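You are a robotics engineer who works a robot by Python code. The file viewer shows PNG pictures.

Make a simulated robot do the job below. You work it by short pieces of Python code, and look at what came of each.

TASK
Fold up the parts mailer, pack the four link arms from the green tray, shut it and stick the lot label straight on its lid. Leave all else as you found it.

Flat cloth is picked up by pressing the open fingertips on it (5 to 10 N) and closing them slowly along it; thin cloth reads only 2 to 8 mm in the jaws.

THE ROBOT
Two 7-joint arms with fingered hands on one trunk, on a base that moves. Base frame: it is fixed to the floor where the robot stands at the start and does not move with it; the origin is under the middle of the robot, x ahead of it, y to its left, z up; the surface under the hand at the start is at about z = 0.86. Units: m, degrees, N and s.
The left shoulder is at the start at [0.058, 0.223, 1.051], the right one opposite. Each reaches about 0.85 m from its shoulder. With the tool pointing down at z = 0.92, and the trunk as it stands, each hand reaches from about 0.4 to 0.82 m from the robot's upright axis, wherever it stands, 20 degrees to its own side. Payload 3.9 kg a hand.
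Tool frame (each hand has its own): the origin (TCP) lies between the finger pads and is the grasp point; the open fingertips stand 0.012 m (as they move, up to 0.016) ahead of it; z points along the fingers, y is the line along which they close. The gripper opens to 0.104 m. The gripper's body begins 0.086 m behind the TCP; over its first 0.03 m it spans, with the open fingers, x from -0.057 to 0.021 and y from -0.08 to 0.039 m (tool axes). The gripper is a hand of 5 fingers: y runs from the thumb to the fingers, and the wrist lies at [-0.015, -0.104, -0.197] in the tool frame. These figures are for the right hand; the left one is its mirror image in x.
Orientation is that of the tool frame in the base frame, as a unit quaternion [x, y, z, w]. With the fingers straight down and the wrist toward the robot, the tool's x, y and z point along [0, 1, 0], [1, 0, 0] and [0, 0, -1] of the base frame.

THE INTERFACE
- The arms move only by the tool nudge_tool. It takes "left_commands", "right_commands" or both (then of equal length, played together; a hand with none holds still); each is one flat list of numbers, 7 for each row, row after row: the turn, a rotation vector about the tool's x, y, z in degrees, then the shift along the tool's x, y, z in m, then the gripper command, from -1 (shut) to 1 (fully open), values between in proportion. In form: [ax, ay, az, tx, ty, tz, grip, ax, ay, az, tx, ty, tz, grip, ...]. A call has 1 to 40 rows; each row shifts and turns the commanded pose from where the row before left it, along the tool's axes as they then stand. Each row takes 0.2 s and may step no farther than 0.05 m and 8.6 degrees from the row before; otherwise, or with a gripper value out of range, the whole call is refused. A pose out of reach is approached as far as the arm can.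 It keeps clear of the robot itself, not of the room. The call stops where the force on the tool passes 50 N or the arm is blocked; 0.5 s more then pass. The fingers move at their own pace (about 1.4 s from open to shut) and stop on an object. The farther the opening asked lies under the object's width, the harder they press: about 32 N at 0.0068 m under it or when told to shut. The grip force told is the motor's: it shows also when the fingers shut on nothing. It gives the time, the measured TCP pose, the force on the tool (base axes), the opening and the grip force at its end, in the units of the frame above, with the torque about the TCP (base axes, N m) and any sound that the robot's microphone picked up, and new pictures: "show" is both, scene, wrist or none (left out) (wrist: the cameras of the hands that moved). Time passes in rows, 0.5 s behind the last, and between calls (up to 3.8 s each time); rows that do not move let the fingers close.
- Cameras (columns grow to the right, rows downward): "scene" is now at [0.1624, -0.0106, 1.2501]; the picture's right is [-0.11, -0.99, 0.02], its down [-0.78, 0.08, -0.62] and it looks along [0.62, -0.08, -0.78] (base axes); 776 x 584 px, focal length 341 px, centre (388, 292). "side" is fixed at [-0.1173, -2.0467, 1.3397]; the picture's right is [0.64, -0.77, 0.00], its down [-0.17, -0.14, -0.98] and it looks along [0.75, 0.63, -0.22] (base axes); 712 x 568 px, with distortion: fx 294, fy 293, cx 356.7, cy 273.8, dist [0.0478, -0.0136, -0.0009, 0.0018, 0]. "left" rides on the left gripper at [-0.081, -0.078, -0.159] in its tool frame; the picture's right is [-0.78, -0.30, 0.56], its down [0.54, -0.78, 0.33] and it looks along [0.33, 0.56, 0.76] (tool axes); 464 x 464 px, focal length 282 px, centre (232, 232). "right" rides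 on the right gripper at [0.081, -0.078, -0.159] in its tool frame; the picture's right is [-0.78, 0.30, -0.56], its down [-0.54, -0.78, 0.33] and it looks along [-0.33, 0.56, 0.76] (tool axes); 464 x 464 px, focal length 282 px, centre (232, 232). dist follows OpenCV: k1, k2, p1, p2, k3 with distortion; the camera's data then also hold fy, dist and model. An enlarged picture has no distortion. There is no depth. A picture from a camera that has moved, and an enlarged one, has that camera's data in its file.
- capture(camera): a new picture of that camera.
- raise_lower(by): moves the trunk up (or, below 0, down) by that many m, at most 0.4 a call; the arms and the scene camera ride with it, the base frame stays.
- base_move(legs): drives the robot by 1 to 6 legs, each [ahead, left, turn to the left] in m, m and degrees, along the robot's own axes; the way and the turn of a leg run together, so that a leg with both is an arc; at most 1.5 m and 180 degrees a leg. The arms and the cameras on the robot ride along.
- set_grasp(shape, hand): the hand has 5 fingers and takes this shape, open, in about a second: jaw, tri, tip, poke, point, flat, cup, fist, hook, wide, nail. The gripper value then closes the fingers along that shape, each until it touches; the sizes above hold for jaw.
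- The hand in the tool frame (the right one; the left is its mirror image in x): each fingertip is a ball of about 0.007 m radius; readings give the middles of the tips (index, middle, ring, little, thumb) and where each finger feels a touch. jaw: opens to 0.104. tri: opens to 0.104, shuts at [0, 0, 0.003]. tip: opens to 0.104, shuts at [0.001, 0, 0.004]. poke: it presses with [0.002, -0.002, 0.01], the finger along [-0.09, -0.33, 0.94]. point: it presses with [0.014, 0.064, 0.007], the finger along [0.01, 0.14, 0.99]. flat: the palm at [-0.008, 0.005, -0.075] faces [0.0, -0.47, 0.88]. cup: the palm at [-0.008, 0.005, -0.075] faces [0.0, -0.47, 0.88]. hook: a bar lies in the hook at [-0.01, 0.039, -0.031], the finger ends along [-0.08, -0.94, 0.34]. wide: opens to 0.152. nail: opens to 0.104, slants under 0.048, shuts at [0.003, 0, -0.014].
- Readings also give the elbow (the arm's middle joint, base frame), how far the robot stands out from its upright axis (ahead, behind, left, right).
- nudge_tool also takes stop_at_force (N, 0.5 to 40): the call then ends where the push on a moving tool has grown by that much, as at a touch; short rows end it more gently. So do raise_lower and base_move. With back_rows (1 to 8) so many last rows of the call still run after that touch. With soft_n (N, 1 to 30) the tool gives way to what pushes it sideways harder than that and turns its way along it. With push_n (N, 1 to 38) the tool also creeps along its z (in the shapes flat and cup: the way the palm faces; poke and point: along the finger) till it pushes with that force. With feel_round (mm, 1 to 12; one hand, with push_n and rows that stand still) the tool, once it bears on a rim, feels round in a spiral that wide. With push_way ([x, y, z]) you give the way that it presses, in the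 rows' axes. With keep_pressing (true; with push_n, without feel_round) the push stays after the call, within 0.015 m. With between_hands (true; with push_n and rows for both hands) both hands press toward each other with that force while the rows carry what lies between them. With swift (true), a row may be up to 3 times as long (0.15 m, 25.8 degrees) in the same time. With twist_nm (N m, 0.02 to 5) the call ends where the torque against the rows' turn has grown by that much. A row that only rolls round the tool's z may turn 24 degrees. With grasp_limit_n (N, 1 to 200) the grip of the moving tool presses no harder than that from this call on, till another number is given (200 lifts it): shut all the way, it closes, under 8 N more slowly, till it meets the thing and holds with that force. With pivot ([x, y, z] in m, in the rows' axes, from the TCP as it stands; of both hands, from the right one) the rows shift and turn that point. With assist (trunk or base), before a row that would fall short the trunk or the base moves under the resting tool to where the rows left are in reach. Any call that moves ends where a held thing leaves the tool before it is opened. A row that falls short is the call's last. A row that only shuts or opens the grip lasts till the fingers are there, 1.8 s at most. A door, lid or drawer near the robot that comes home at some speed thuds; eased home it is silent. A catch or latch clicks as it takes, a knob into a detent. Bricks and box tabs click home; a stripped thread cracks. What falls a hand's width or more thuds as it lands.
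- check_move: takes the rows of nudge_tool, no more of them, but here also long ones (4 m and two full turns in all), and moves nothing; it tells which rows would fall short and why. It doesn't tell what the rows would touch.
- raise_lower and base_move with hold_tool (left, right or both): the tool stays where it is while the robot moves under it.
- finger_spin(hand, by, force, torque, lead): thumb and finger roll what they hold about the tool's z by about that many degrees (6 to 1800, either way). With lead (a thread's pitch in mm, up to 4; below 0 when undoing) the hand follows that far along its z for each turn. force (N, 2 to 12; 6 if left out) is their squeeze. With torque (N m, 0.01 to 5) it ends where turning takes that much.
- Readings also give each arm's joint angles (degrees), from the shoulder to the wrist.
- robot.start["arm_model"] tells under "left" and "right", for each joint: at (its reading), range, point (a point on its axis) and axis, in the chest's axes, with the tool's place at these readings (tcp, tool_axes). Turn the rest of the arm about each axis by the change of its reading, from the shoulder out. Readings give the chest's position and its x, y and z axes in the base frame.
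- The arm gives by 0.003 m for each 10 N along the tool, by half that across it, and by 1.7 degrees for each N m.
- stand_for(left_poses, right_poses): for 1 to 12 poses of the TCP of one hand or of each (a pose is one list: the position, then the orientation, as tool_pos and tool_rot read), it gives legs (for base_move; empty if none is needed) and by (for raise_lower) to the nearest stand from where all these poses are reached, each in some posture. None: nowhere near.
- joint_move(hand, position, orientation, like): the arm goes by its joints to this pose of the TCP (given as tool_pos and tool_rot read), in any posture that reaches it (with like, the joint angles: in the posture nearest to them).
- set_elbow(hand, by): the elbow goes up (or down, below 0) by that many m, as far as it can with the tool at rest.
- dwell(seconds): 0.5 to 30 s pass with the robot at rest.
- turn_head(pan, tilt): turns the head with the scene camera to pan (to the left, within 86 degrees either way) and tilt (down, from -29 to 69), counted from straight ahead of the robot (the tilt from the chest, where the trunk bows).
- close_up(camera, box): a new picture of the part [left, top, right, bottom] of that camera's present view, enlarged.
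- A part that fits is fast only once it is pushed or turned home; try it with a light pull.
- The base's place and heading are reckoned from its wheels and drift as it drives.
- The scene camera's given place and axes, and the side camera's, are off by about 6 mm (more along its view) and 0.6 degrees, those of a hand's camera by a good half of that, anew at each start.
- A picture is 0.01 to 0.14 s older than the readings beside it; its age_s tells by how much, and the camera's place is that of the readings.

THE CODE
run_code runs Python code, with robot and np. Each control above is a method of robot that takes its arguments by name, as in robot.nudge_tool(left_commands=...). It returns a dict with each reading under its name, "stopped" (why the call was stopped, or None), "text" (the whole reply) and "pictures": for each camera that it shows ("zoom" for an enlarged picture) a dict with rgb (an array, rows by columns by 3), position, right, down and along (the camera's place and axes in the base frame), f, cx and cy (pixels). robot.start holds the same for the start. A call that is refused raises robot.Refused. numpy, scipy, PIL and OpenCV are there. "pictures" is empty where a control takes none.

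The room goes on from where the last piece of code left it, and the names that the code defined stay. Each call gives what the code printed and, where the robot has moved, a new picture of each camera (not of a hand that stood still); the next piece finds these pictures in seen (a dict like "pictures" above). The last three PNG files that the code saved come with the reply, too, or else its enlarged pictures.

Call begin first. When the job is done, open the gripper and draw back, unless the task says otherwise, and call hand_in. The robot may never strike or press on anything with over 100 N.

Request:
begin()

```text
The code runs in /workdir/runs/start0.
clock: 0.0
left_tool_pos: [0.4807, 0.1487, 1.0509]
left_tool_rot: [0.707, 0.707, 0.0, -0.001]
left_contact_force: [-0.4, -0.2, 0.5]
left_torque: [-0.04, 0.03, 0.02]
left_gripper_width: 0.1035
left_finger_force: 0.2
left_shape: jaw
left_fingertips: [[-0.0064, 0.0585, 0.0032], [0.0109, 0.0591, 0.0033], [0.0287, 0.06, 0.0006], [0.0433, 0.0568, -0.0188], [-0.0007, -0.0592, 0.0018]]
left_joint angles: [99.8, 35.7, -49.6, 113.8, 67.6, -115.3, 62.4]
left_elbow: [0.333, 0.3999, 1.0667]
right_tool_pos: [0.4455, -0.2354, 1.094]
right_tool_rot: [0.707, 0.707, 0.0, -0.001]
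right_contact_force: [0.4, -0.3, -1.4]
right_torque: [-0.02, 0.01, -0.01]
right_gripper_width: 0.1034
right_finger_force: 0.0
right_shape: jaw
right_fingertips: [[0.0063, 0.0578, 0.0033], [-0.0108, 0.0592, 0.0042], [-0.0281, 0.0595, -0.0004], [-0.0425, 0.0571, -0.0189], [0.0001, -0.0587, 0.0021]]
right_joint angles: [106.0, 50.0, -46.0, 115.0, -100.2, 115.2, -124.7]
right_elbow: [0.2759, -0.4681, 1.0908]
trunk travel left (down, up): [-0.175, 0.216]
robot x, y, heading: [-0.0011, 0.0013, 0.0]
stands out: [0.557, 0.424, 0.478, 0.544]
chest position: [0.0205, 0.0002, 1.056]
chest axes: [[0.9857, 0.0001, -0.1684], [0.0, 1.0, 0.0004], [0.1684, -0.0004, 0.9857]]
head pan, tilt: [-6.6, 41.9]
at 0 s; pictures: scene, right, left, side
```

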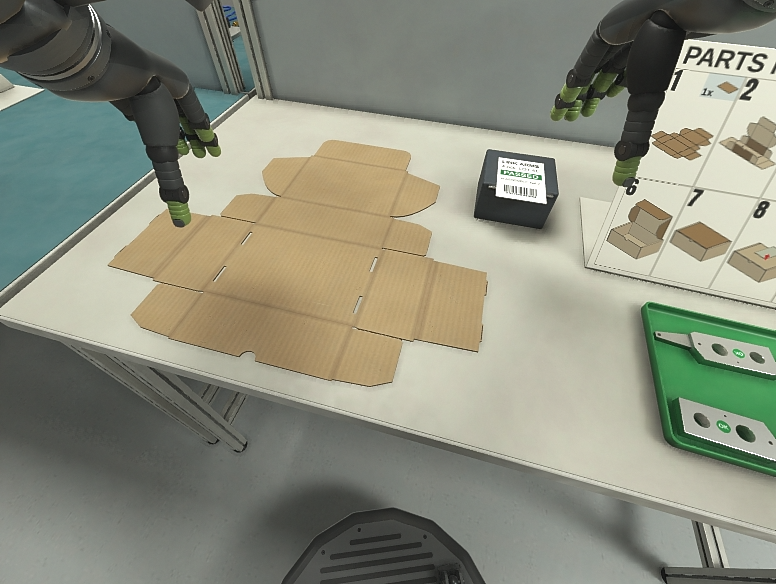

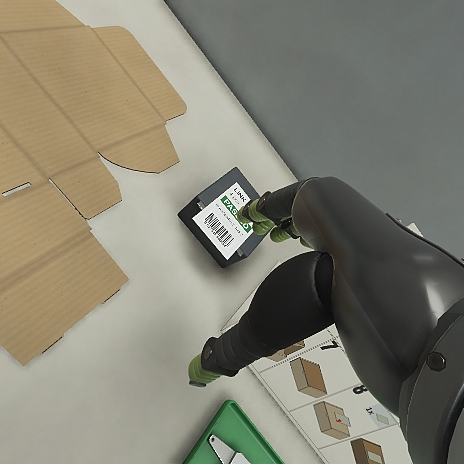

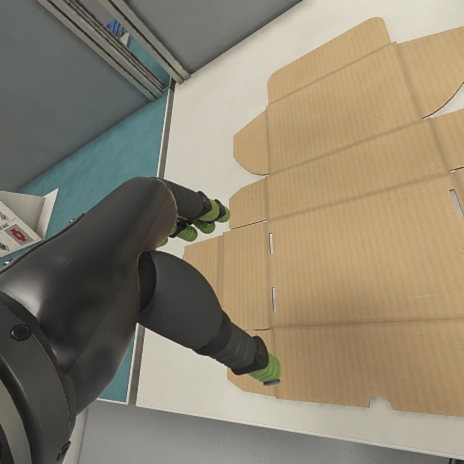

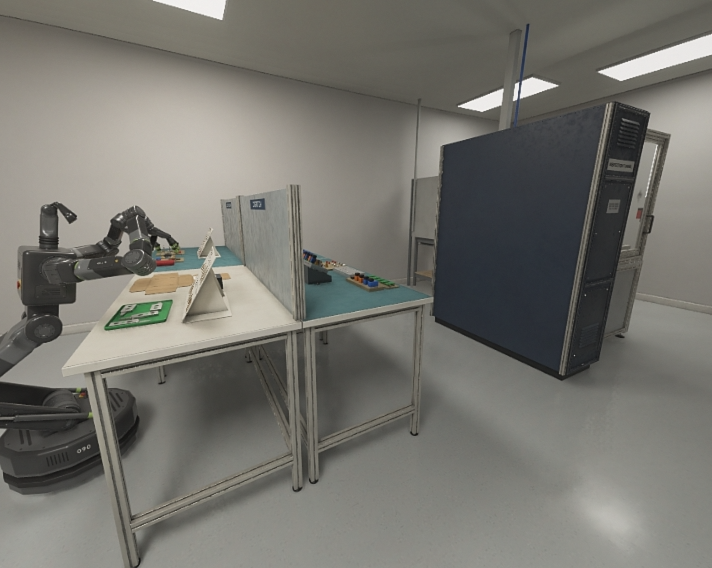

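```python
import numpy as np, json
from PIL import Image
print(robot.start.keys())
print(robot.start["arm_model"])
r=robot.turn_head(pan=-40,tilt=30)
print(r['text'])
Image.fromarray(r['pictures']['scene']['rgb']).save('a.png')
```

```text
dict_keys(['stopped', 'text', 'clock', 'left_tool_pos', 'left_tool_rot', 'left_contact_force', 'left_torque', 'left_gripper_width', 'left_finger_force', 'left_shape', 'left_fingertips', 'left_joint angles', 'left_elbow', 'right_tool_pos', 'right_tool_rot', 'right_contact_force', 'right_torque', 'right_gripper_width', 'right_finger_force', 'right_shape', 'right_fingertips', 'right_joint angles', 'right_elbow', 'trunk travel left (down, up)', 'robot x, y, heading', 'stands out', 'chest position', 'chest axes', 'head pan, tilt', 'pictures', 'arm_model'])
{'left': {'at': [99.8, 35.66, -49.64, 113.75, 67.62, -115.28, 62.41], 'range': [[-66.0, 170.0], [-23.0, 147.0], [-147.0, 147.0], [2.0, 144.0], [-164.0, 164.0], [-115.0, 115.0], [-172.0, 172.0]], 'point': [[0.0379, 0.154, 0.0003], [0.0379, 0.2235, 0.0003], [0.1166, 0.2808, 0.014], [0.3066, 0.4021, 0.0603], [0.3216, 0.3303, 0.1265], [0.3167, 0.1655, 0.2494], [0.3567, 0.1655, 0.2117]], 'axis': [[-0.0001, -1.0, 0.0004], [-0.1722, 0.0004, 0.9851], [-0.8004, -0.583, -0.1396], [0.5031, -0.5265, -0.6854], [0.024, 0.8012, -0.5979], [-0.6074, -0.4634, -0.6453], [-0.7283, 0.0003, 0.6853]], 'slides': [False, False, False, False, False, False, False], 'tcp': [0.453, 0.1504, 0.0727], 'tool_axes': [[0.0, 1.0, -0.0003], [0.9856, 0.0, 0.1692], [0.1692, -0.0003, -0.9856]]}, 'right': {'at': [106.03, 50.02, -46.04, 115.02, -100.23, 115.16, -124.74], 'range': [[-66.0, 170.0], [-23.0, 147.0], [-147.0, 147.0], [2.0, 144.0], [-164.0, 164.0], [-115.0, 115.0], [-172.0, 172.0]], 'point': [[0.0379, -0.1531, 0.0004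], [0.0379, -0.2226, 0.0005], [0.0985, -0.2979, 0.0181], [0.2468, -0.4644, 0.0755], [0.2651, -0.4024, 0.1502], [0.2742, -0.2495, 0.2874], [0.3142, -0.2495, 0.2497]], 'axis': [[-0.0001, -1.0, 0.0004], [0.2779, -0.0004, -0.9606], [0.6172, -0.7662, 0.1789], [-0.711, -0.4457, 0.5438], [0.0443, 0.7435, 0.6673], [-0.5644, 0.5698, -0.5973], [0.7273, 0.0008, -0.6864]], 'slides': [False, False, False, False, False, False, False], 'tcp': [0.4103, -0.2343, 0.1105], 'tool_axes': [[-0.0007, 1.0, 0.0005], [0.9858, 0.0006, 0.1678], [0.1678, 0.0006, -0.9858]]}}
clock: 1.4
left_tool_pos: [0.4808, 0.1484, 1.0509]
left_tool_rot: [0.707, 0.707, 0.0, -0.001]
left_contact_force: [-1.2, 0.0, -1.3]
left_torque: [0.03, 0.0, -0.02]
left_gripper_width: 0.1035
left_finger_force: 0.0
left_shape: jaw
left_fingertips: [[-0.0064, 0.0585, 0.0032], [0.0109, 0.0591, 0.0033], [0.0287, 0.06, 0.0006], [0.0433, 0.0568, -0.0188], [-0.0007, -0.0592, 0.0018]]
left_joint angles: [99.8, 35.6, -49.7, 113.7, 67.6, -115.3, 62.4]
left_elbow: [0.3319, 0.4004, 1.0653]
right_tool_pos: [0.4456, -0.2358, 1.0938]
right_tool_rot: [0.707, 0.707, 0.0, -0.002]
right_contact_force: [0.3, -0.4, 0.0]
right_torque: [-0.03, -0.03, 0.01]
right_gripper_width: 0.1034
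right_finger_force: 0.0
right_shape: jaw
right_fingertips: [[0.0063, 0.0578, 0.0033], [-0.0108, 0.0592, 0.0042], [-0.0281, 0.0595, -0.0004], [-0.0425, 0.0571, -0.0189], [0.0001, -0.0587, 0.0021]]
right_joint angles: [106.0, 50.1, -46.0, 115.0, -100.2, 115.1, -124.8]
right_elbow: [0.2759, -0.4681, 1.0908]
trunk travel left (down, up): [-0.175, 0.216]
robot x, y, heading: [-0.0011, 0.0013, 0.0]
stands out: [0.557, 0.424, 0.478, 0.545]
chest position: [0.0205, 0.0001, 1.056]
chest axes: [[0.9857, 0.0001, -0.1684], [0.0, 1.0, 0.0005], [0.1684, -0.0005, 0.9857]]
head pan, tilt: [-40.0, 30.1]
at 1 s; pictures: scene, side, a.png
```

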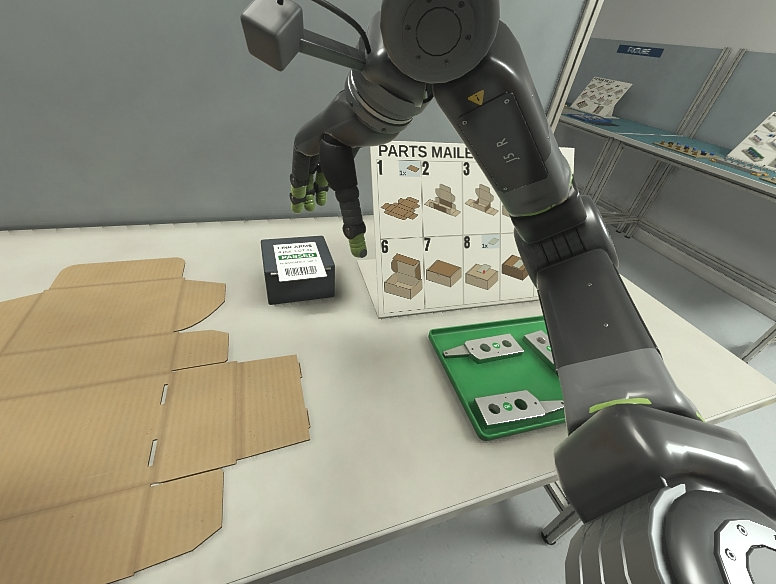

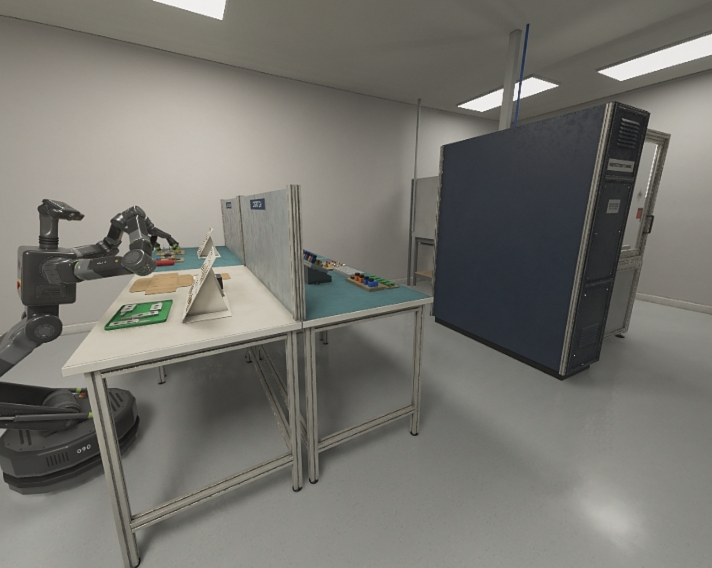

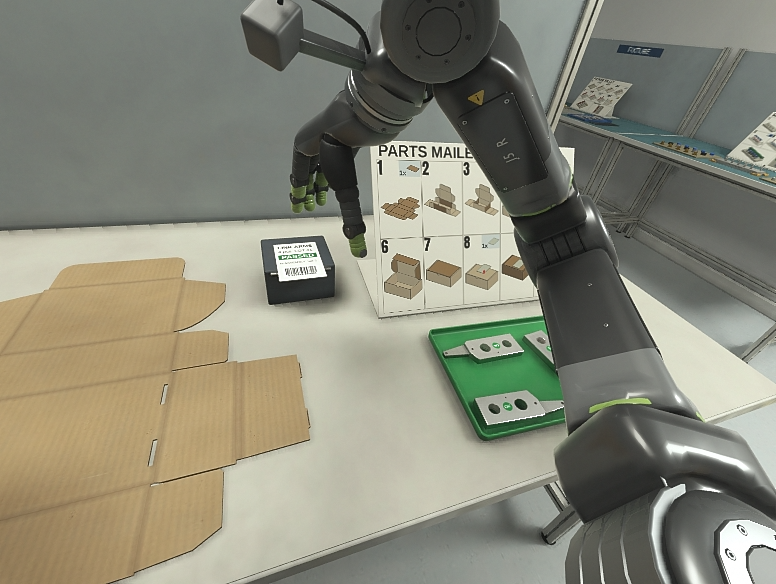

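```python
from scipy.spatial.transform import Rotation as Rot
import cv2, time
S={'r':r}
def upd(r):
    S['r']=r
    return r
def pose(h):
    r=S['r']; return np.array(r[h+'_tool_pos'],float), Rot.from_quat(r[h+'_tool_rot']).as_matrix()
G={'left':1.0,'right':1.0}
def brief(r=None,hands=('left','right')):
    r=r or S['r']
    print('t',r.get('clock'),'stopped:',r.get('stopped'))
    for h in hands:
        print(' ',h,'p',r[h+'_tool_pos'],'q',r[h+'_tool_rot'],'F',r[h+'_contact_force'],'T',r[h+'_torque'],'w',r[h+'_gripper_width'],'ff',r[h+'_finger_force'],'J',r[h+'_joint angles'])
    for k in r:
        if any(s in k for s in ('sound','touch','short','heard','note','feel')): print('  ',k,r[k])
def extra(r=None):
    r=r or S['r']
    base=set(robot.start.keys())
    for l in r['text'].split('\n'):
        if l.split(':')[0] not in base: print('  >',l)
def seg_rows(p0,R0,p1,R1,g0,g1,n):
    rows=[]
    rv=Rot.from_matrix(R0.T@R1).as_rotvec()
    Rc=R0.copy()
    for i in range(n):
        d=Rc.T@((p1-p0)/n)
        rows.append(list(np.degrees(rv/n))+list(d)+[g1])
        Rc=Rc@Rot.from_rotvec(rv/n).as_matrix()
    return rows
def nsteps(p0,R0,p1,R1,step,ang):
    a=np.degrees(Rot.from_matrix(R0.T@R1).magnitude())
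    return max(1,int(np.ceil(np.linalg.norm(p1-p0)/step-1e-9)),int(np.ceil(a/ang-1e-9)))
def flat(rows): return [float(x) for r_ in rows for x in r_]
RD=np.array([[0,1,0],[1,0,0],[0,0,-1.]]).T
def path_rows(h,wps,step=0.03,ang=7,start=None):
    p0,R0=start or pose(h); rows=[]
    for w in wps:
        p1=p0 if w[0] is None else np.array(w[0],float)
        R1=R0 if len(w)<2 or w[1] is None else w[1]
        if len(w)>2 and w[2] is not None: G[h]=w[2]
        n=nsteps(p0,R0,p1,R1,step,ang)
        rows+=seg_rows(p0,R0,p1,R1,G[h],G[h],n)
        p0,R0=p1,R1
    return rows
def move(h,wps,step=0.03,ang=7,quiet=False,**kw):
    rows=path_rows(h,wps,step,ang)
    for i in range(0,len(rows),40):
        r=upd(robot.nudge_tool(**{h+'_commands':flat(rows[i:i+40])},**kw))
        if r['stopped']: break
    if not quiet: brief(r,(h,)); extra(r)
    return r
def save(pic,name='a.png',scale=1):
    im=Image.fromarray(pic['rgb'] if isinstance(pic,dict) else pic)
    if scale!=1: im=im.resize((int(im.width*scale),int(im.height*scale)),Image.LANCZOS)
    im.save(name)
def ray(pic,u,v):
    d=np.array(pic['along'])+np.array(pic['right'])*(u-pic['cx'])/pic['f']+np.array(pic['down'])*(v-pic['cy'])/pic['f']
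    return np.array(pic['position'],float),d/np.linalg.norm(d)
def onz(pic,u,v,z=0.86):
    o,d=ray(pic,u,v); return o+d*(z-o[2])/d[2]
def proj(pic,P):
    q=np.array(P,float)-np.array(pic['position'])
    z=q@np.array(pic['along'])
    return np.array([pic['cx']+pic['f']*(q@np.array(pic['right']))/z, pic['cy']+pic['f']*(q@np.array(pic['down']))/z]).T
def tri(obs):
    A=np.zeros((3,3));b=np.zeros(3)
    for pic,u,v in obs:
        o,d=ray(pic,u,v);M=np.eye(3)-np.outer(d,d);A+=M;b+=M@o
    P=np.linalg.solve(A,b)
    return P,[float(np.linalg.norm(np.cross(P-ray(*ob)[0],ray(*ob)[1]))) for ob in obs]
np.set_printoptions(precision=4,suppress=True)
print(RD)
r=move('right',[([0.47,-0.12,1.12],)])
r=upd(robot.set_elbow(hand='right',by=-0.2)); brief(r); print(r['right_elbow'])
```

```text
[[ 0.  1.  0.]
 [ 1.  0.  0.]
 [ 0.  0. -1.]]
t 3.3 stopped: None
  right p [0.4689, -0.1189, 1.1221] q [0.707, 0.707, 0.0, -0.002] F [-0.8, 0.3, 0.2] T [0.0, 0.01, -0.02] w 0.1034 ff 0.1 J [125.5, 34.9, -69.5, 104.6, -95.4, 105.8, -112.7]
  > right joints allow a turn about the tool's z of: [110.0, -50.0]
t 4.4 stopped: None
  left p [0.4795, 0.1501, 1.0499] q [0.707, 0.707, 0.0, -0.001] F [0.1, -0.1, 0.3] T [-0.01, -0.01, 0.01] w 0.1035 ff 0.0 J [99.4, 35.7, -49.6, 113.8, 67.4, -115.3, 62.3]
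  right p [0.4685, -0.1189, 1.1214] q [0.707, 0.707, 0.0, -0.002] F [0.1, -0.7, 0.4] T [0.01, 0.0, 0.01] w 0.1034 ff 0.1 J [116.0, 31.2, -57.3, 104.7, -102.6, 114.7, -114.2]
[0.3287, -0.3797, 1.1447]
at 4 s; pictures: scene, right, side
```

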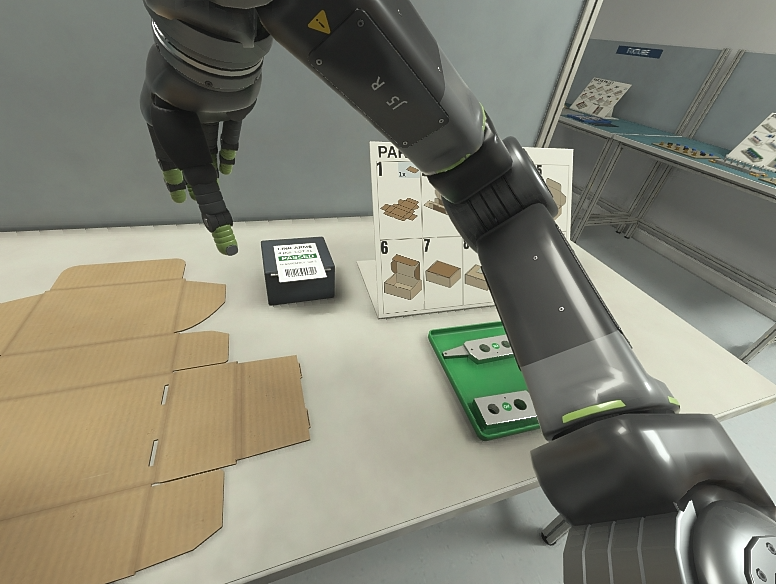

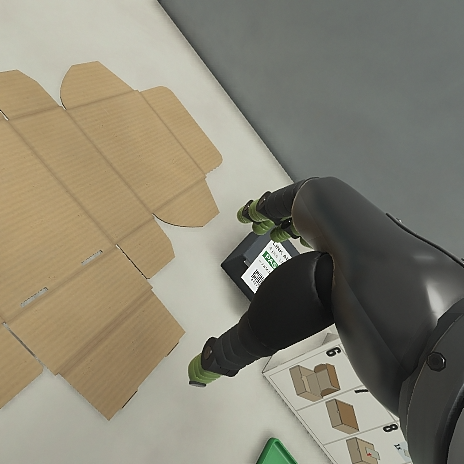

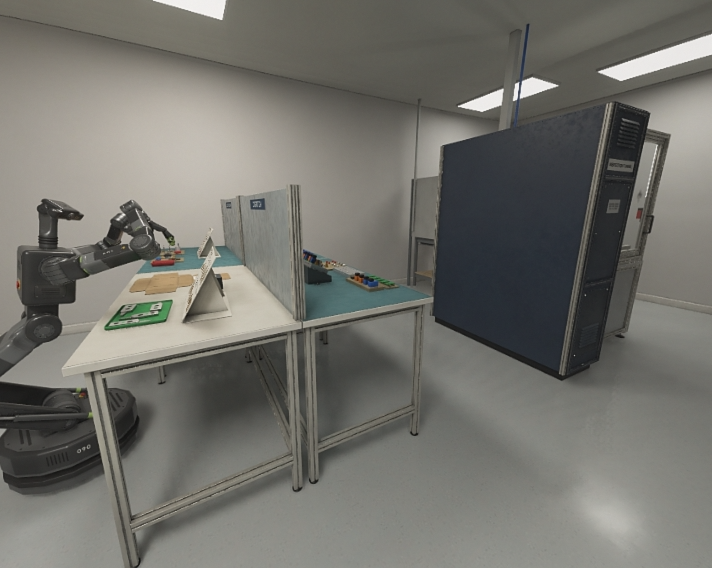

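```python
def Rz(a): return Rot.from_euler('z',a,degrees=True).as_matrix()
def Ry(a): return Rot.from_euler('y',a,degrees=True).as_matrix()
def Rx(a): return Rot.from_euler('x',a,degrees=True).as_matrix()
wps=[([0.42,-0.26,1.12],Rz(-15)@RD),([0.2,-0.45,1.1],Rz(-50)@RD),([0.05,-0.55,1.05],Rz(-75)@RD)]
rows=path_rows('right',wps)
print(robot.check_move(right_commands=flat(rows))['text'])
```

```text
right hand would fall short: row 10, 11, 12, 13, 14, 15, 16, 17, 18, 19, 20, 21, 22 (row 10: joint 1, 6 at its end (1 is at the shoulder); short by 0.015 m and 2.0 degrees; another posture of the arm reaches the last pose; with assist the robot looks for a place from which the rows are in reach)
right fingertips at the last pose, as now bent (base frame): [[0.072, -0.605, 1.048], [0.056, -0.61, 1.047], [0.039, -0.615, 1.051], [0.024, -0.617, 1.07], [0.036, -0.494, 1.049]]
at 4 s; pictures: scene, side
```

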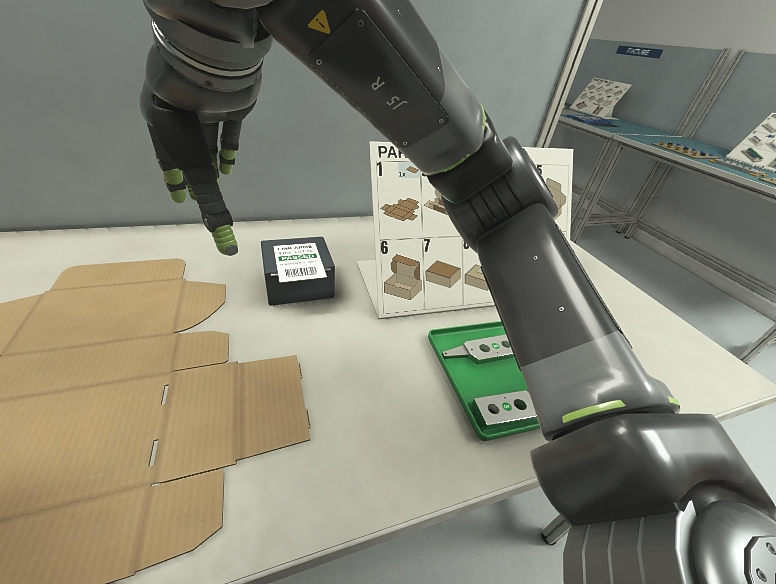

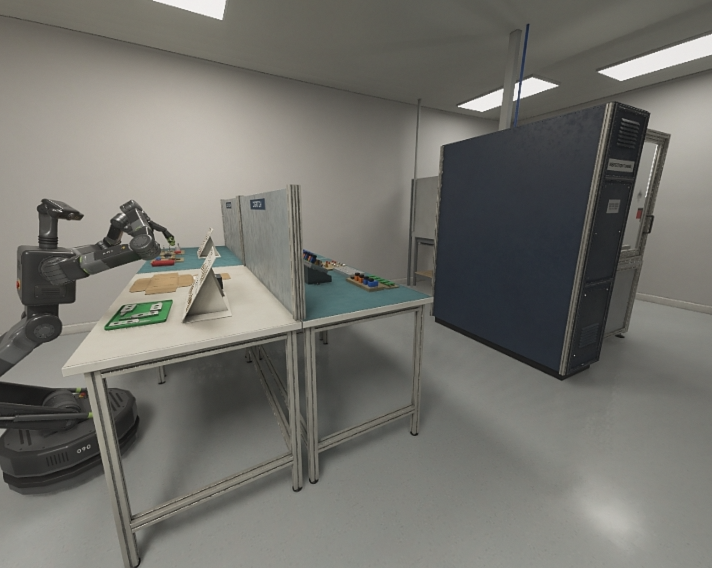

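```python
def chk(h,wps,**k):
    rows=path_rows(h,wps,**k)
    t=robot.check_move(**{h+'_commands':flat(rows[:40])})['text']; print(len(rows),t.split('\n')[0]); return t
wps=[([0.47,-0.14,1.0],Rz(15)@Ry(-40)@RD)]
t=chk('right',wps)
if 'short' not in t.split('\n')[0] or 'no row' in t:
    r=move('right',wps)
    r=upd(robot.set_elbow(hand='right',by=-0.2)); brief(r); print(r['right_elbow'])
```

```text
7 right hand would fall short: row 7 (row 7: joint 4 at its end (1 is at the shoulder); short by 0.017 m and 6.0 degrees; the last pose is in reach with the trunk moved by 0.05 m; with assist the robot looks for a place from which the rows are in reach)
at 4 s; pictures: scene, side
```

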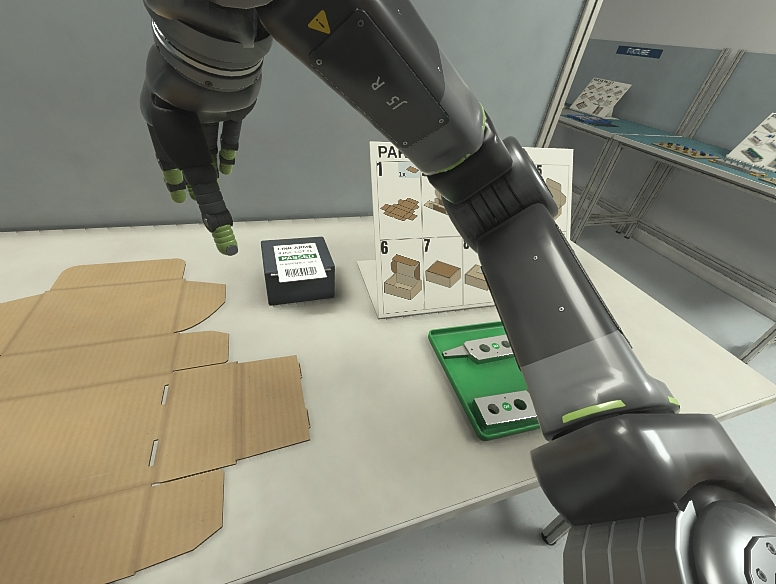

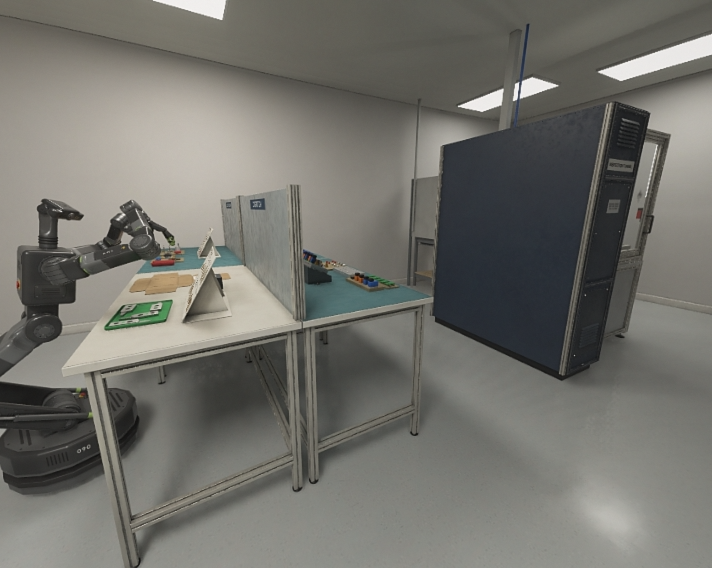

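```python
r=upd(robot.raise_lower(by=0.15)); print(r['text'])
wps=[([0.45,-0.14,1.05],Rz(15)@Ry(-35)@RD)]
t=chk('right',wps)
```

```text
clock: 6.8
left_tool_pos: [0.4831, 0.1509, 1.1994]
left_tool_rot: [0.708, 0.706, 0.001, -0.001]
left_contact_force: [0.0, 0.2, 0.0]
left_torque: [-0.02, 0.05, -0.01]
left_gripper_width: 0.1035
left_finger_force: 0.0
left_shape: jaw
left_fingertips: [[-0.0064, 0.0585, 0.0032], [0.0109, 0.0591, 0.0033], [0.0287, 0.06, 0.0006], [0.0433, 0.0568, -0.0188], [-0.0007, -0.0592, 0.0018]]
left_joint angles: [85.4, 30.9, -45.2, 106.4, 57.7, -115.1, 53.5]
left_elbow: [0.3019, 0.3803, 1.1949]
right_tool_pos: [0.4702, -0.1183, 1.2708]
right_tool_rot: [0.707, 0.707, 0.0, 0.0]
right_contact_force: [1.1, -0.5, 0.0]
right_torque: [0.0, 0.01, -0.02]
right_gripper_width: 0.1034
right_finger_force: 0.1
right_shape: jaw
right_fingertips: [[0.0063, 0.0578, 0.0033], [-0.0108, 0.0592, 0.0042], [-0.0281, 0.0595, -0.0004], [-0.0425, 0.0571, -0.0189], [0.0001, -0.0587, 0.0021]]
right_joint angles: [111.1, 32.3, -67.3, 98.2, -102.7, 104.9, -118.6]
right_elbow: [0.2843, -0.3812, 1.3181]
trunk travel left (down, up): [-0.325, 0.066]
robot x, y, heading: [-0.0011, 0.0013, 0.0]
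stands out: [0.558, 0.352, 0.456, 0.457]
chest position: [-0.0218, 0.0008, 1.2106]
chest axes: [[0.9998, 0.0, -0.0198], [0.0, 1.0, -0.0001], [0.0198, 0.0001, 0.9998]]
head pan, tilt: [-40.0, 30.1]
8 right hand would fall short: row 8 (row 8: joint 5 at its end (1 is at the shoulder); short by 0.017 m and 3.0 degrees; another posture of the arm reaches the last pose; with assist the robot looks for a place from which the rows are in reach)
at 7 s; pictures: scene, right, left, side
```

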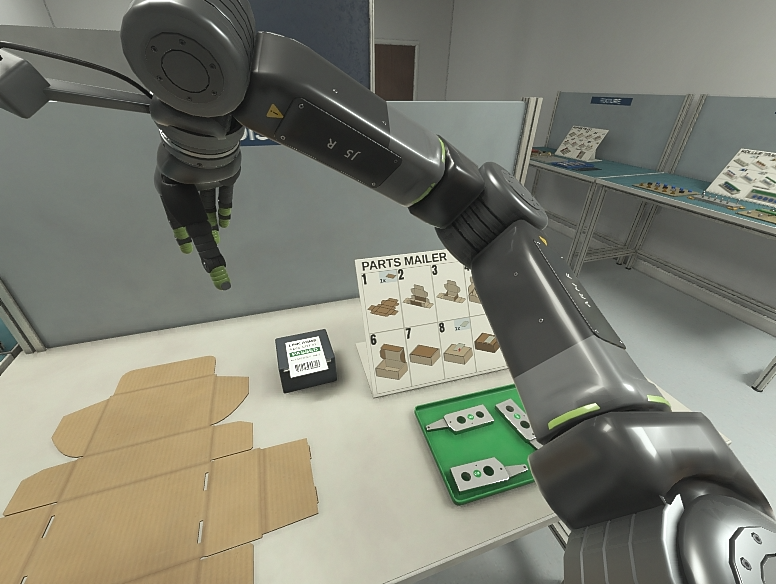

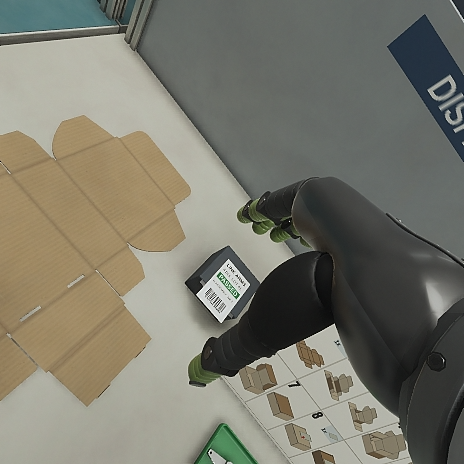

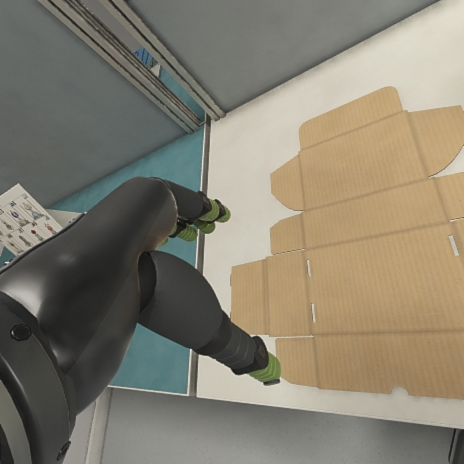

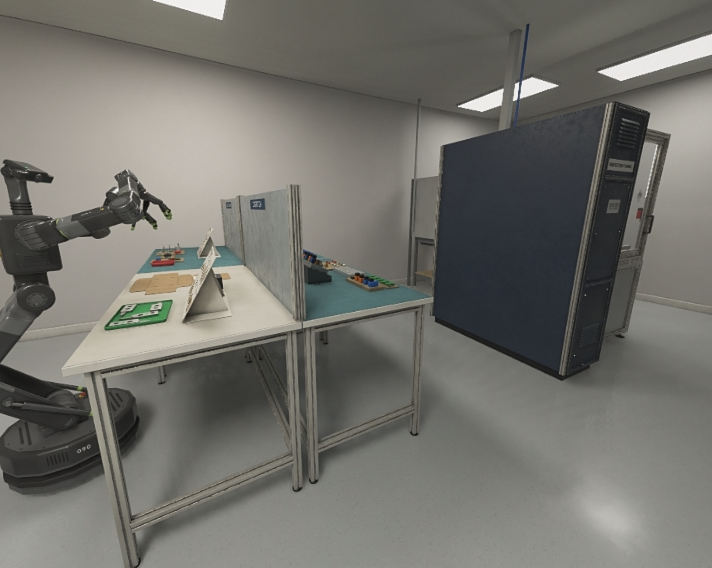

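```python
wps=[([0.47,-0.14,1.03],Rz(0)@Ry(-15)@RD)]
t=chk('right',wps)
r=move('right',wps)
r=upd(robot.set_elbow(hand='right',by=-0.2)); brief(r); print(r['right_elbow'])
z=robot.close_up(camera='scene',box=[345,240,545,400])
print(z['pictures']['zoom']['rgb'].shape)
```

```text
9 every row is in reach
t 9.1 stopped: None
  right p [0.4679, -0.1409, 1.0317] q [0.7, 0.702, 0.091, 0.091] F [0.7, -0.2, 0.0] T [-0.01, 0.04, -0.01] w 0.1036 ff 0.1 J [87.0, 47.5, -87.9, 129.0, -144.1, 83.9, -96.3]
  > right joints allow a turn about the tool's z of: [290.0, -50.0]
t 10.7 stopped: None
  left p [0.4816, 0.1501, 1.2003] q [0.708, 0.706, 0.001, -0.001] F [-0.4, 0.4, -0.4] T [0.0, 0.0, -0.01] w 0.1035 ff 0.0 J [85.3, 30.9, -45.3, 106.4, 57.6, -115.0, 53.5]
  right p [0.4678, -0.14, 1.0321] q [0.7, 0.702, 0.091, 0.091] F [0.4, 0.6, 0.8] T [0.03, -0.03, -0.04] w 0.1036 ff 0.1 J [43.9, 29.8, -38.1, 128.9, -162.5, 101.9, -131.9]
[0.2252, -0.3753, 1.0123]
(584, 776, 3)
at 11 s; pictures: scene, right, side, 017_zoom.png
```

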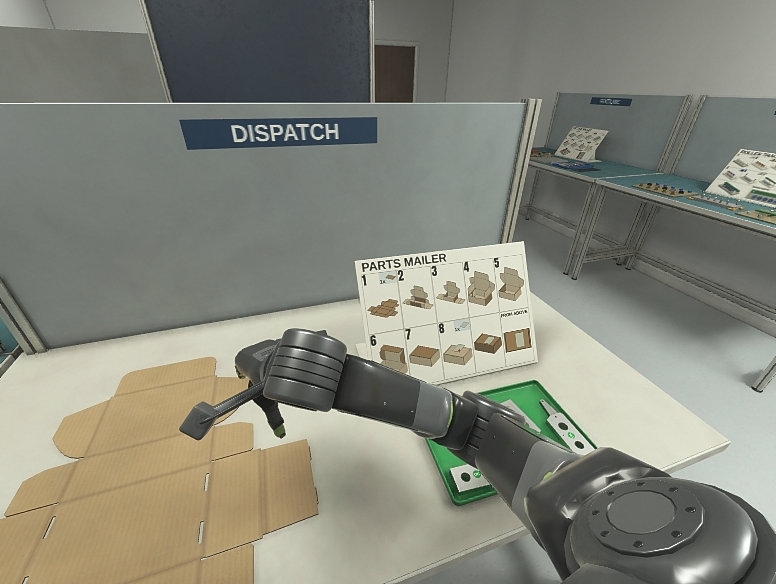

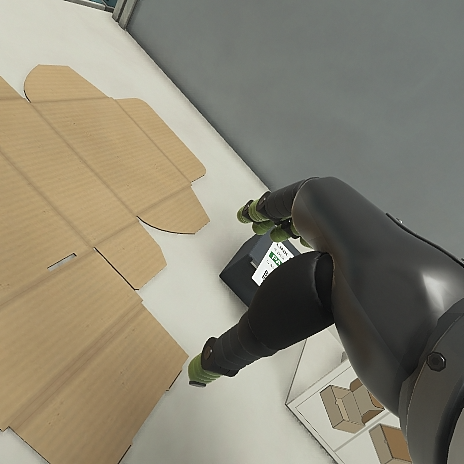

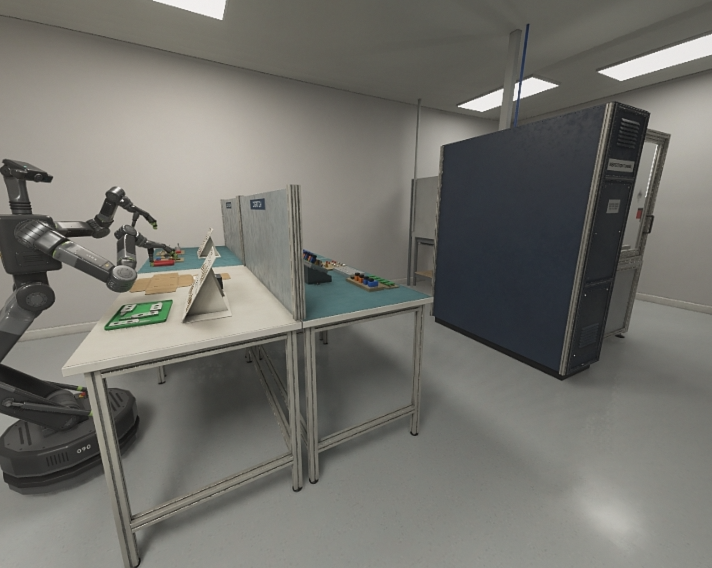

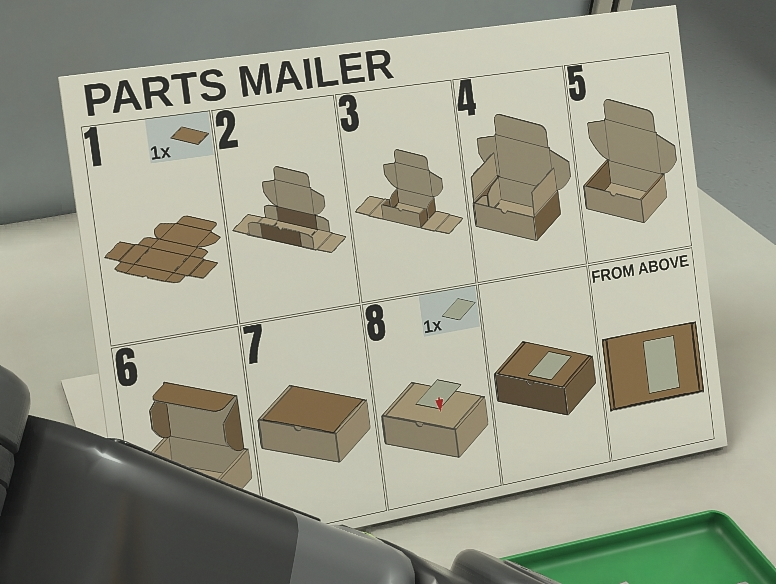

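```python
z=robot.close_up(camera='scene',box=[395,265,470,322]);save(z['pictures']['zoom'],'a.png',1.3)
z=robot.close_up(camera='scene',box=[458,255,533,312]);save(z['pictures']['zoom'],'b.png',1.3)
z=robot.close_up(camera='scene',box=[440,305,540,380]);save(z['pictures']['zoom'],'c.png',1.3)
```

```text
at 11 s; pictures: a.png, b.png, c.png
```

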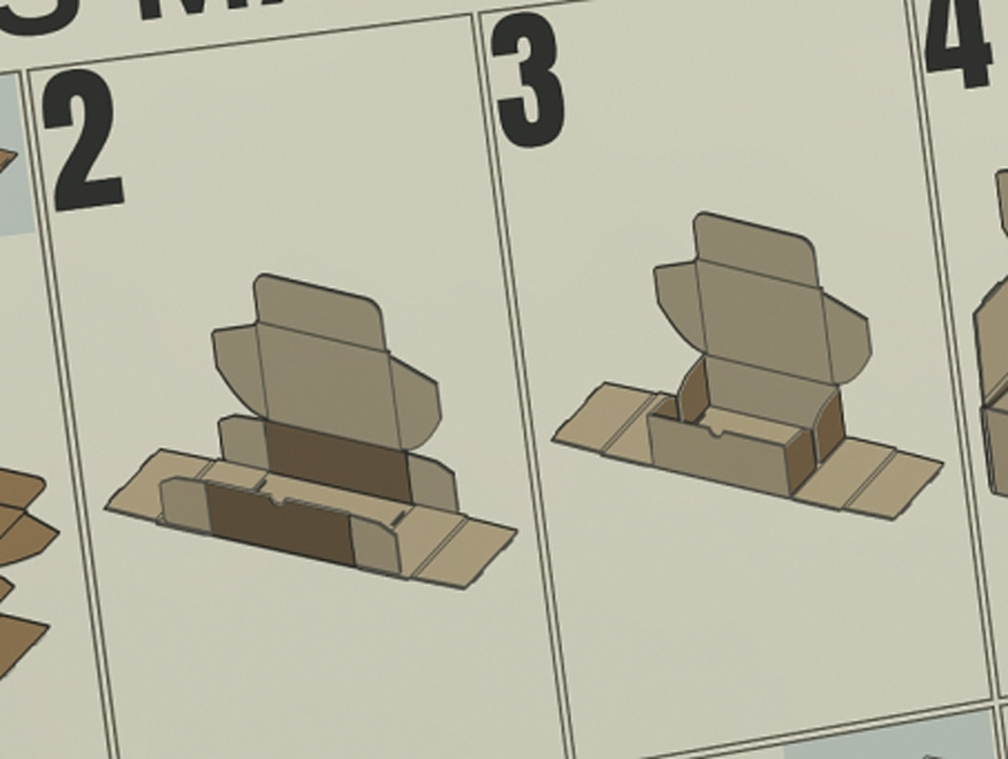

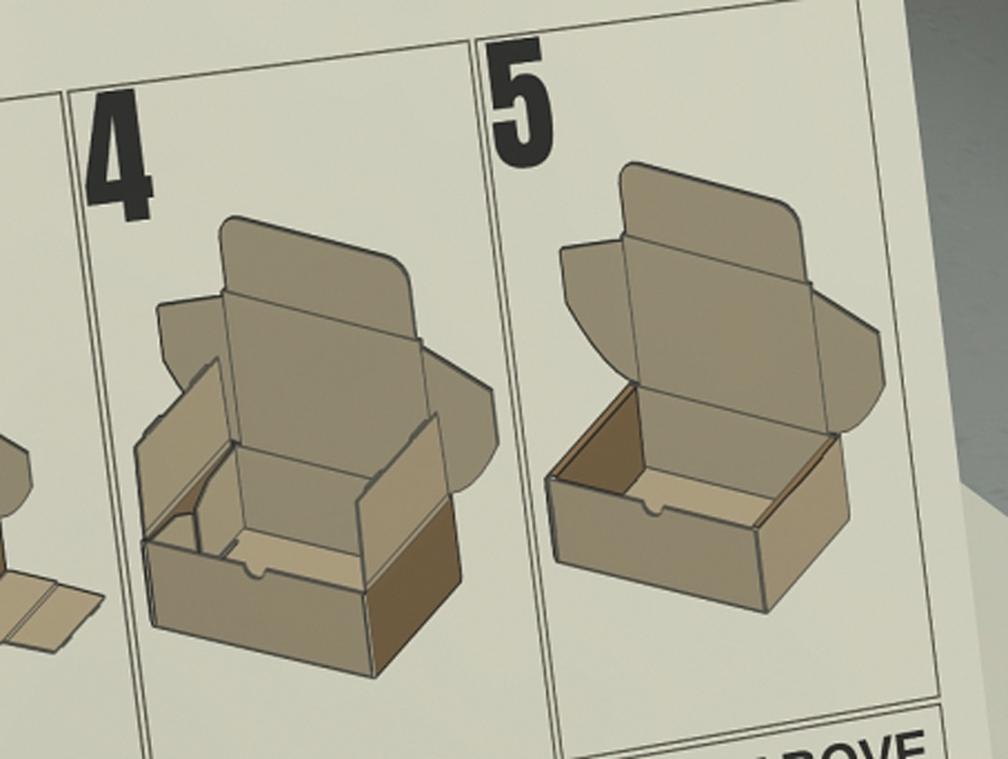

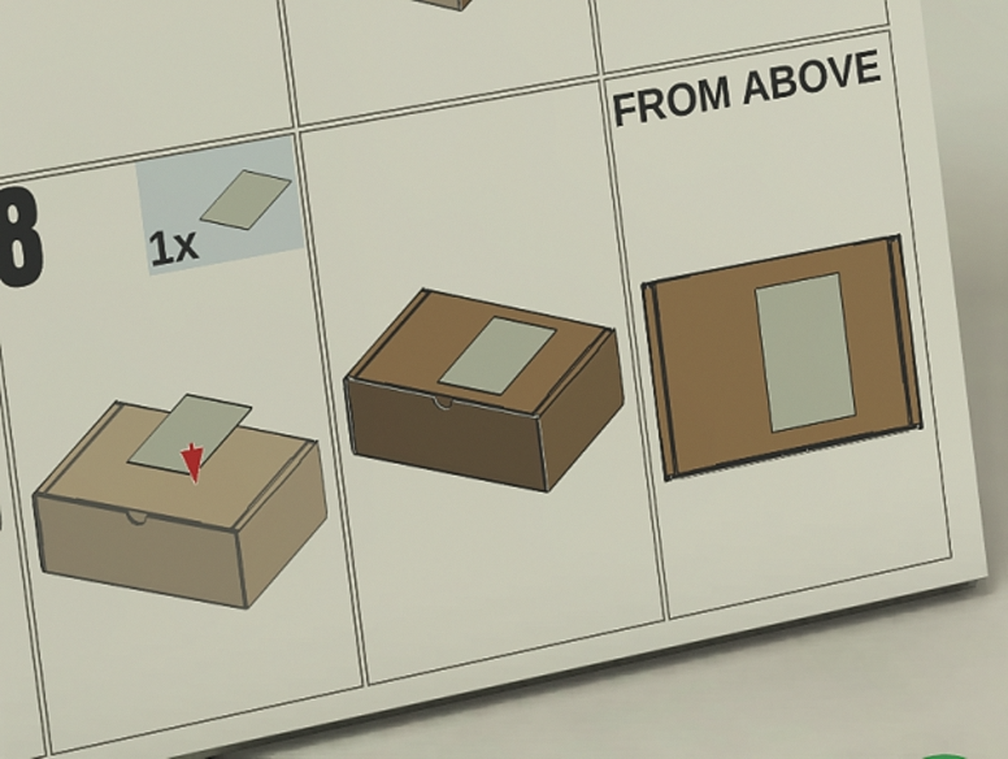

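```python
r=upd(robot.set_elbow(hand='right',by=0.2))
r=move('right',[([0.47,-0.16,1.27],RD)])
r=upd(robot.turn_head(pan=-40,tilt=42))
p=r['pictures']['scene']; P0=p
print({k:v for k,v in p.items() if k!='rgb'})
```

```text
t 14.6 stopped: None
  right p [0.4689, -0.1584, 1.2711] q [0.707, 0.707, 0.002, 0.001] F [0.1, 0.2, -1.0] T [0.02, 0.0, -0.01] w 0.1036 ff 0.1 J [116.3, 39.9, -74.3, 100.1, -97.7, 99.3, -121.8]
  > right joints allow a turn about the tool's z of: [110.0, -40.0]
{'position': array([ 0.0687, -0.0568,  1.422 ]), 'right': array([-0.6425, -0.7662,  0.0124]), 'down': array([-0.5268,  0.4299, -0.7332]), 'along': array([ 0.5564, -0.4776, -0.6799]), 'f': 340.9, 'cx': 388.0, 'cy': 292.0, 'age_s': 0.041}
at 16 s; pictures: scene, right, side
```

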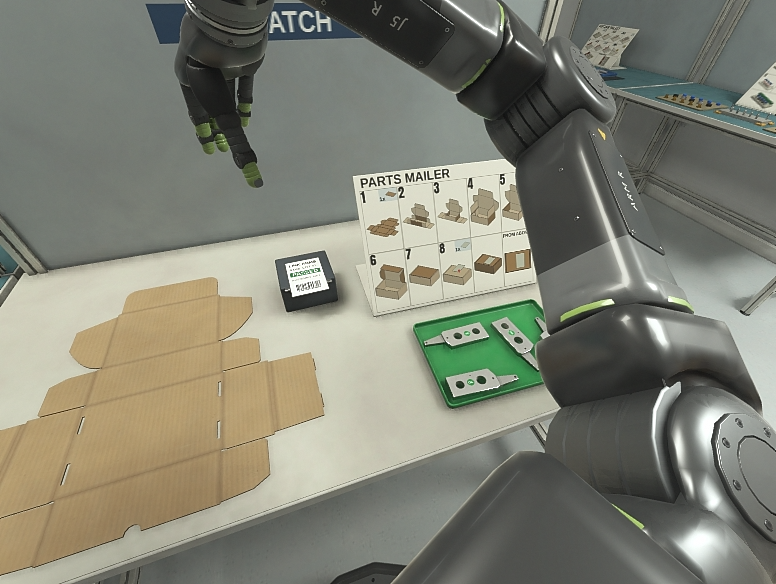

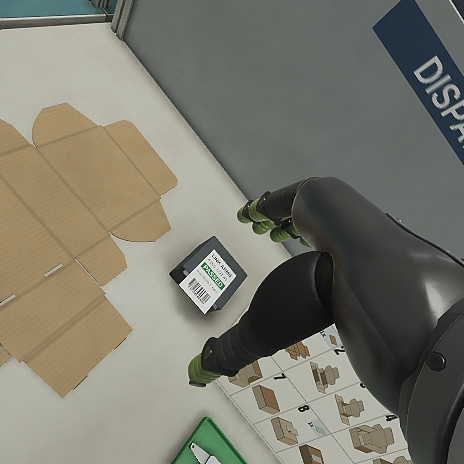

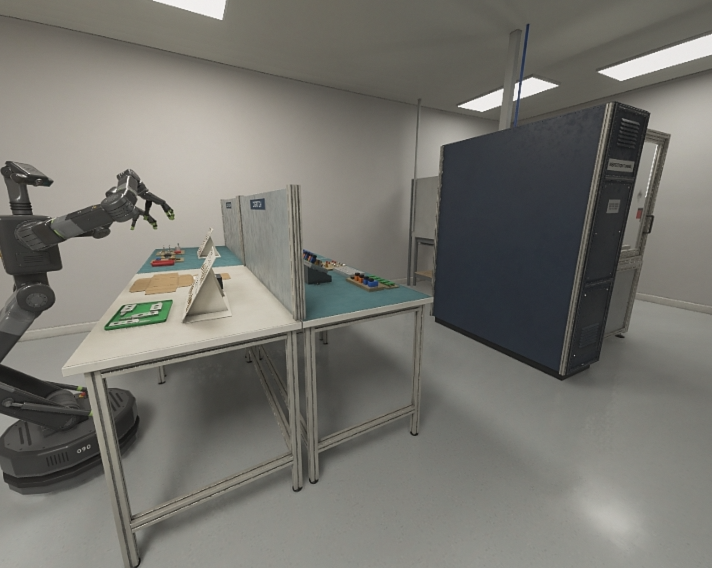

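```python
z=robot.close_up(camera='scene',box=[255,240,365,322]);Zlab=z['pictures']['zoom'];save(Zlab,'a.png')
z=robot.close_up(camera='scene',box=[400,290,570,418]);Ztray=z['pictures']['zoom'];save(Ztray,'b.png')
z=robot.close_up(camera='scene',box=[362,245,447,309]);save(z['pictures']['zoom'],'c.png',1.3)
```

```text
at 16 s; pictures: a.png, b.png, c.png
```

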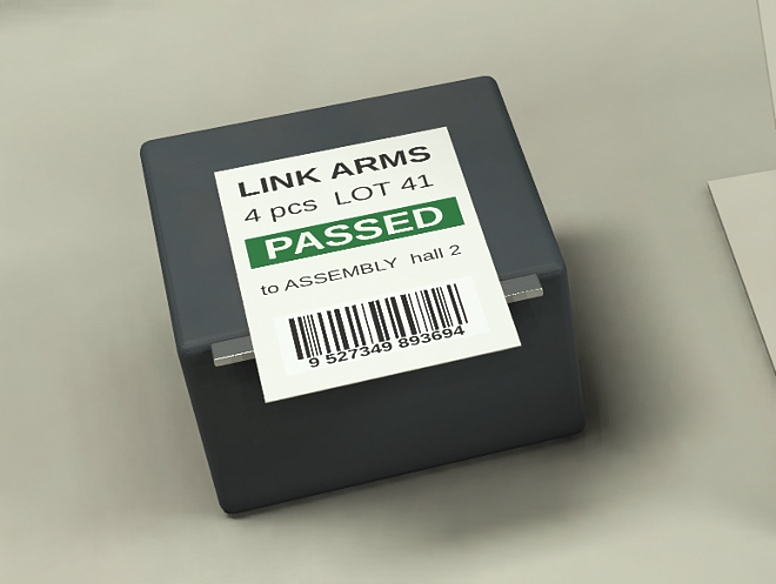

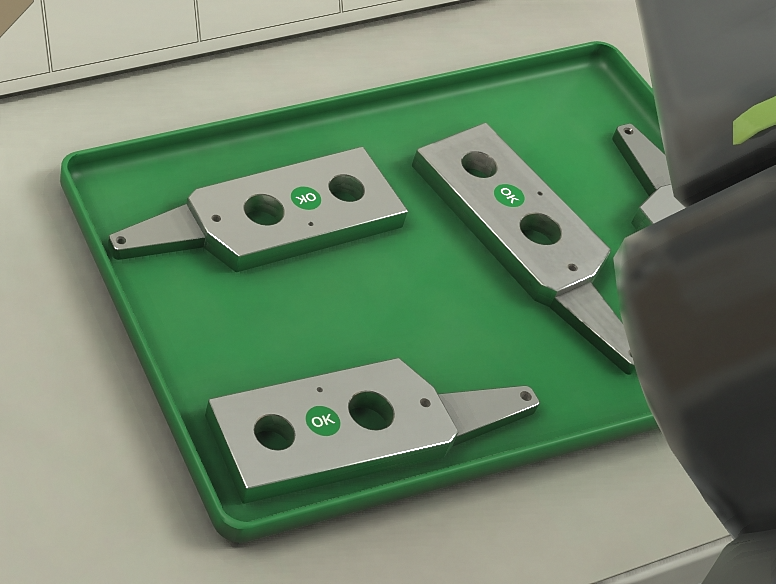

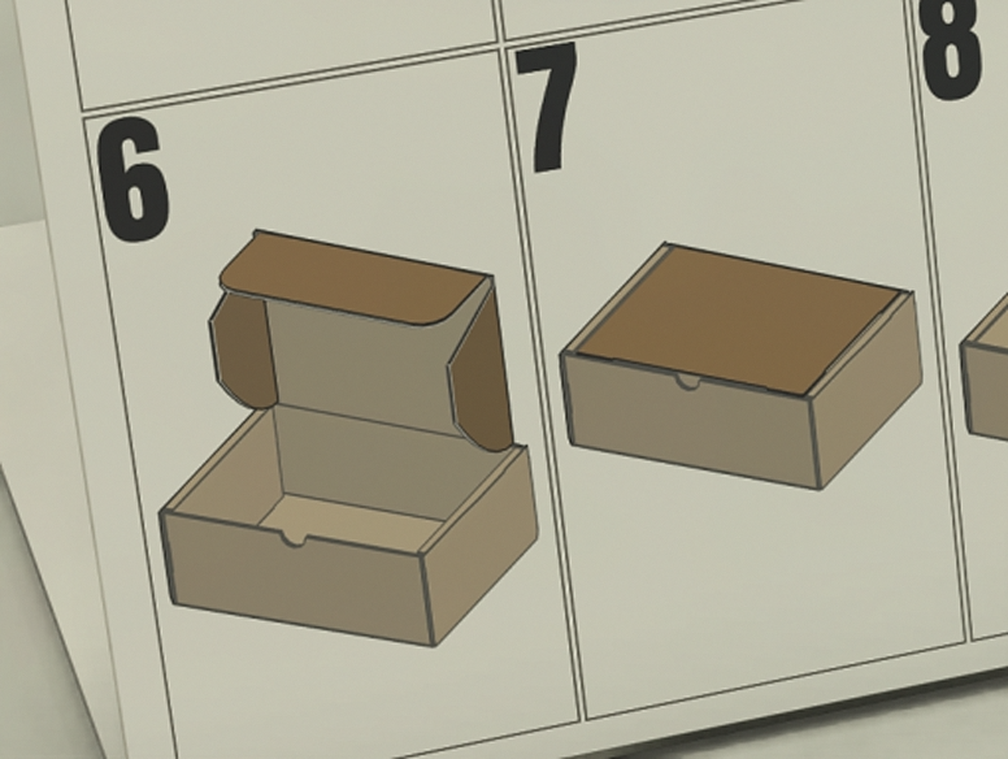

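```python
r=upd(robot.turn_head(pan=8,tilt=55))
P1=r['pictures']['scene']
def topview(pic,x0,x1,y0,y1,z=0.862,res=0.001,grid=0.05,name='t.png'):
    xs=np.arange(x1,x0,-res); ys=np.arange(y1,y0,-res)
    X,Y=np.meshgrid(xs,ys,indexing='ij')
    P=np.stack([X.ravel(),Y.ravel(),np.full(X.size,z)],1)
    uv=proj(pic,P).astype(np.float32).reshape(X.shape+(2,))
    im=cv2.remap(np.ascontiguousarray(pic['rgb']),uv[...,0],uv[...,1],cv2.INTER_CUBIC)
    if grid:
        for x in np.arange(np.ceil(x0/grid)*grid,x1,grid):
            v=int(round((x1-x)/res)); cv2.line(im,(0,v),(12,v),(255,0,0),1); cv2.putText(im,'%.2f'%x,(14,v+4),0,0.4,(255,0,0),1)
            for y in np.arange(np.ceil(y0/grid)*grid,y1,grid):
                u=int(round((y1-y)/res)); cv2.drawMarker(im,(u,v),(0,0,255),cv2.MARKER_CROSS,5,1)
        for y in np.arange(np.ceil(y0/grid)*grid,y1,grid):
            u=int(round((y1-y)/res)); cv2.line(im,(u,0),(u,12),(255,0,0),1); cv2.putText(im,'%.2f'%y,(u-15,24),0,0.4,(255,0,0),1)
    save(im,name); return im
im=topview(P1,0.2,0.9,-0.35,0.55,res=0.0008)
```

```text
at 17 s; pictures: scene, side, t.png
```

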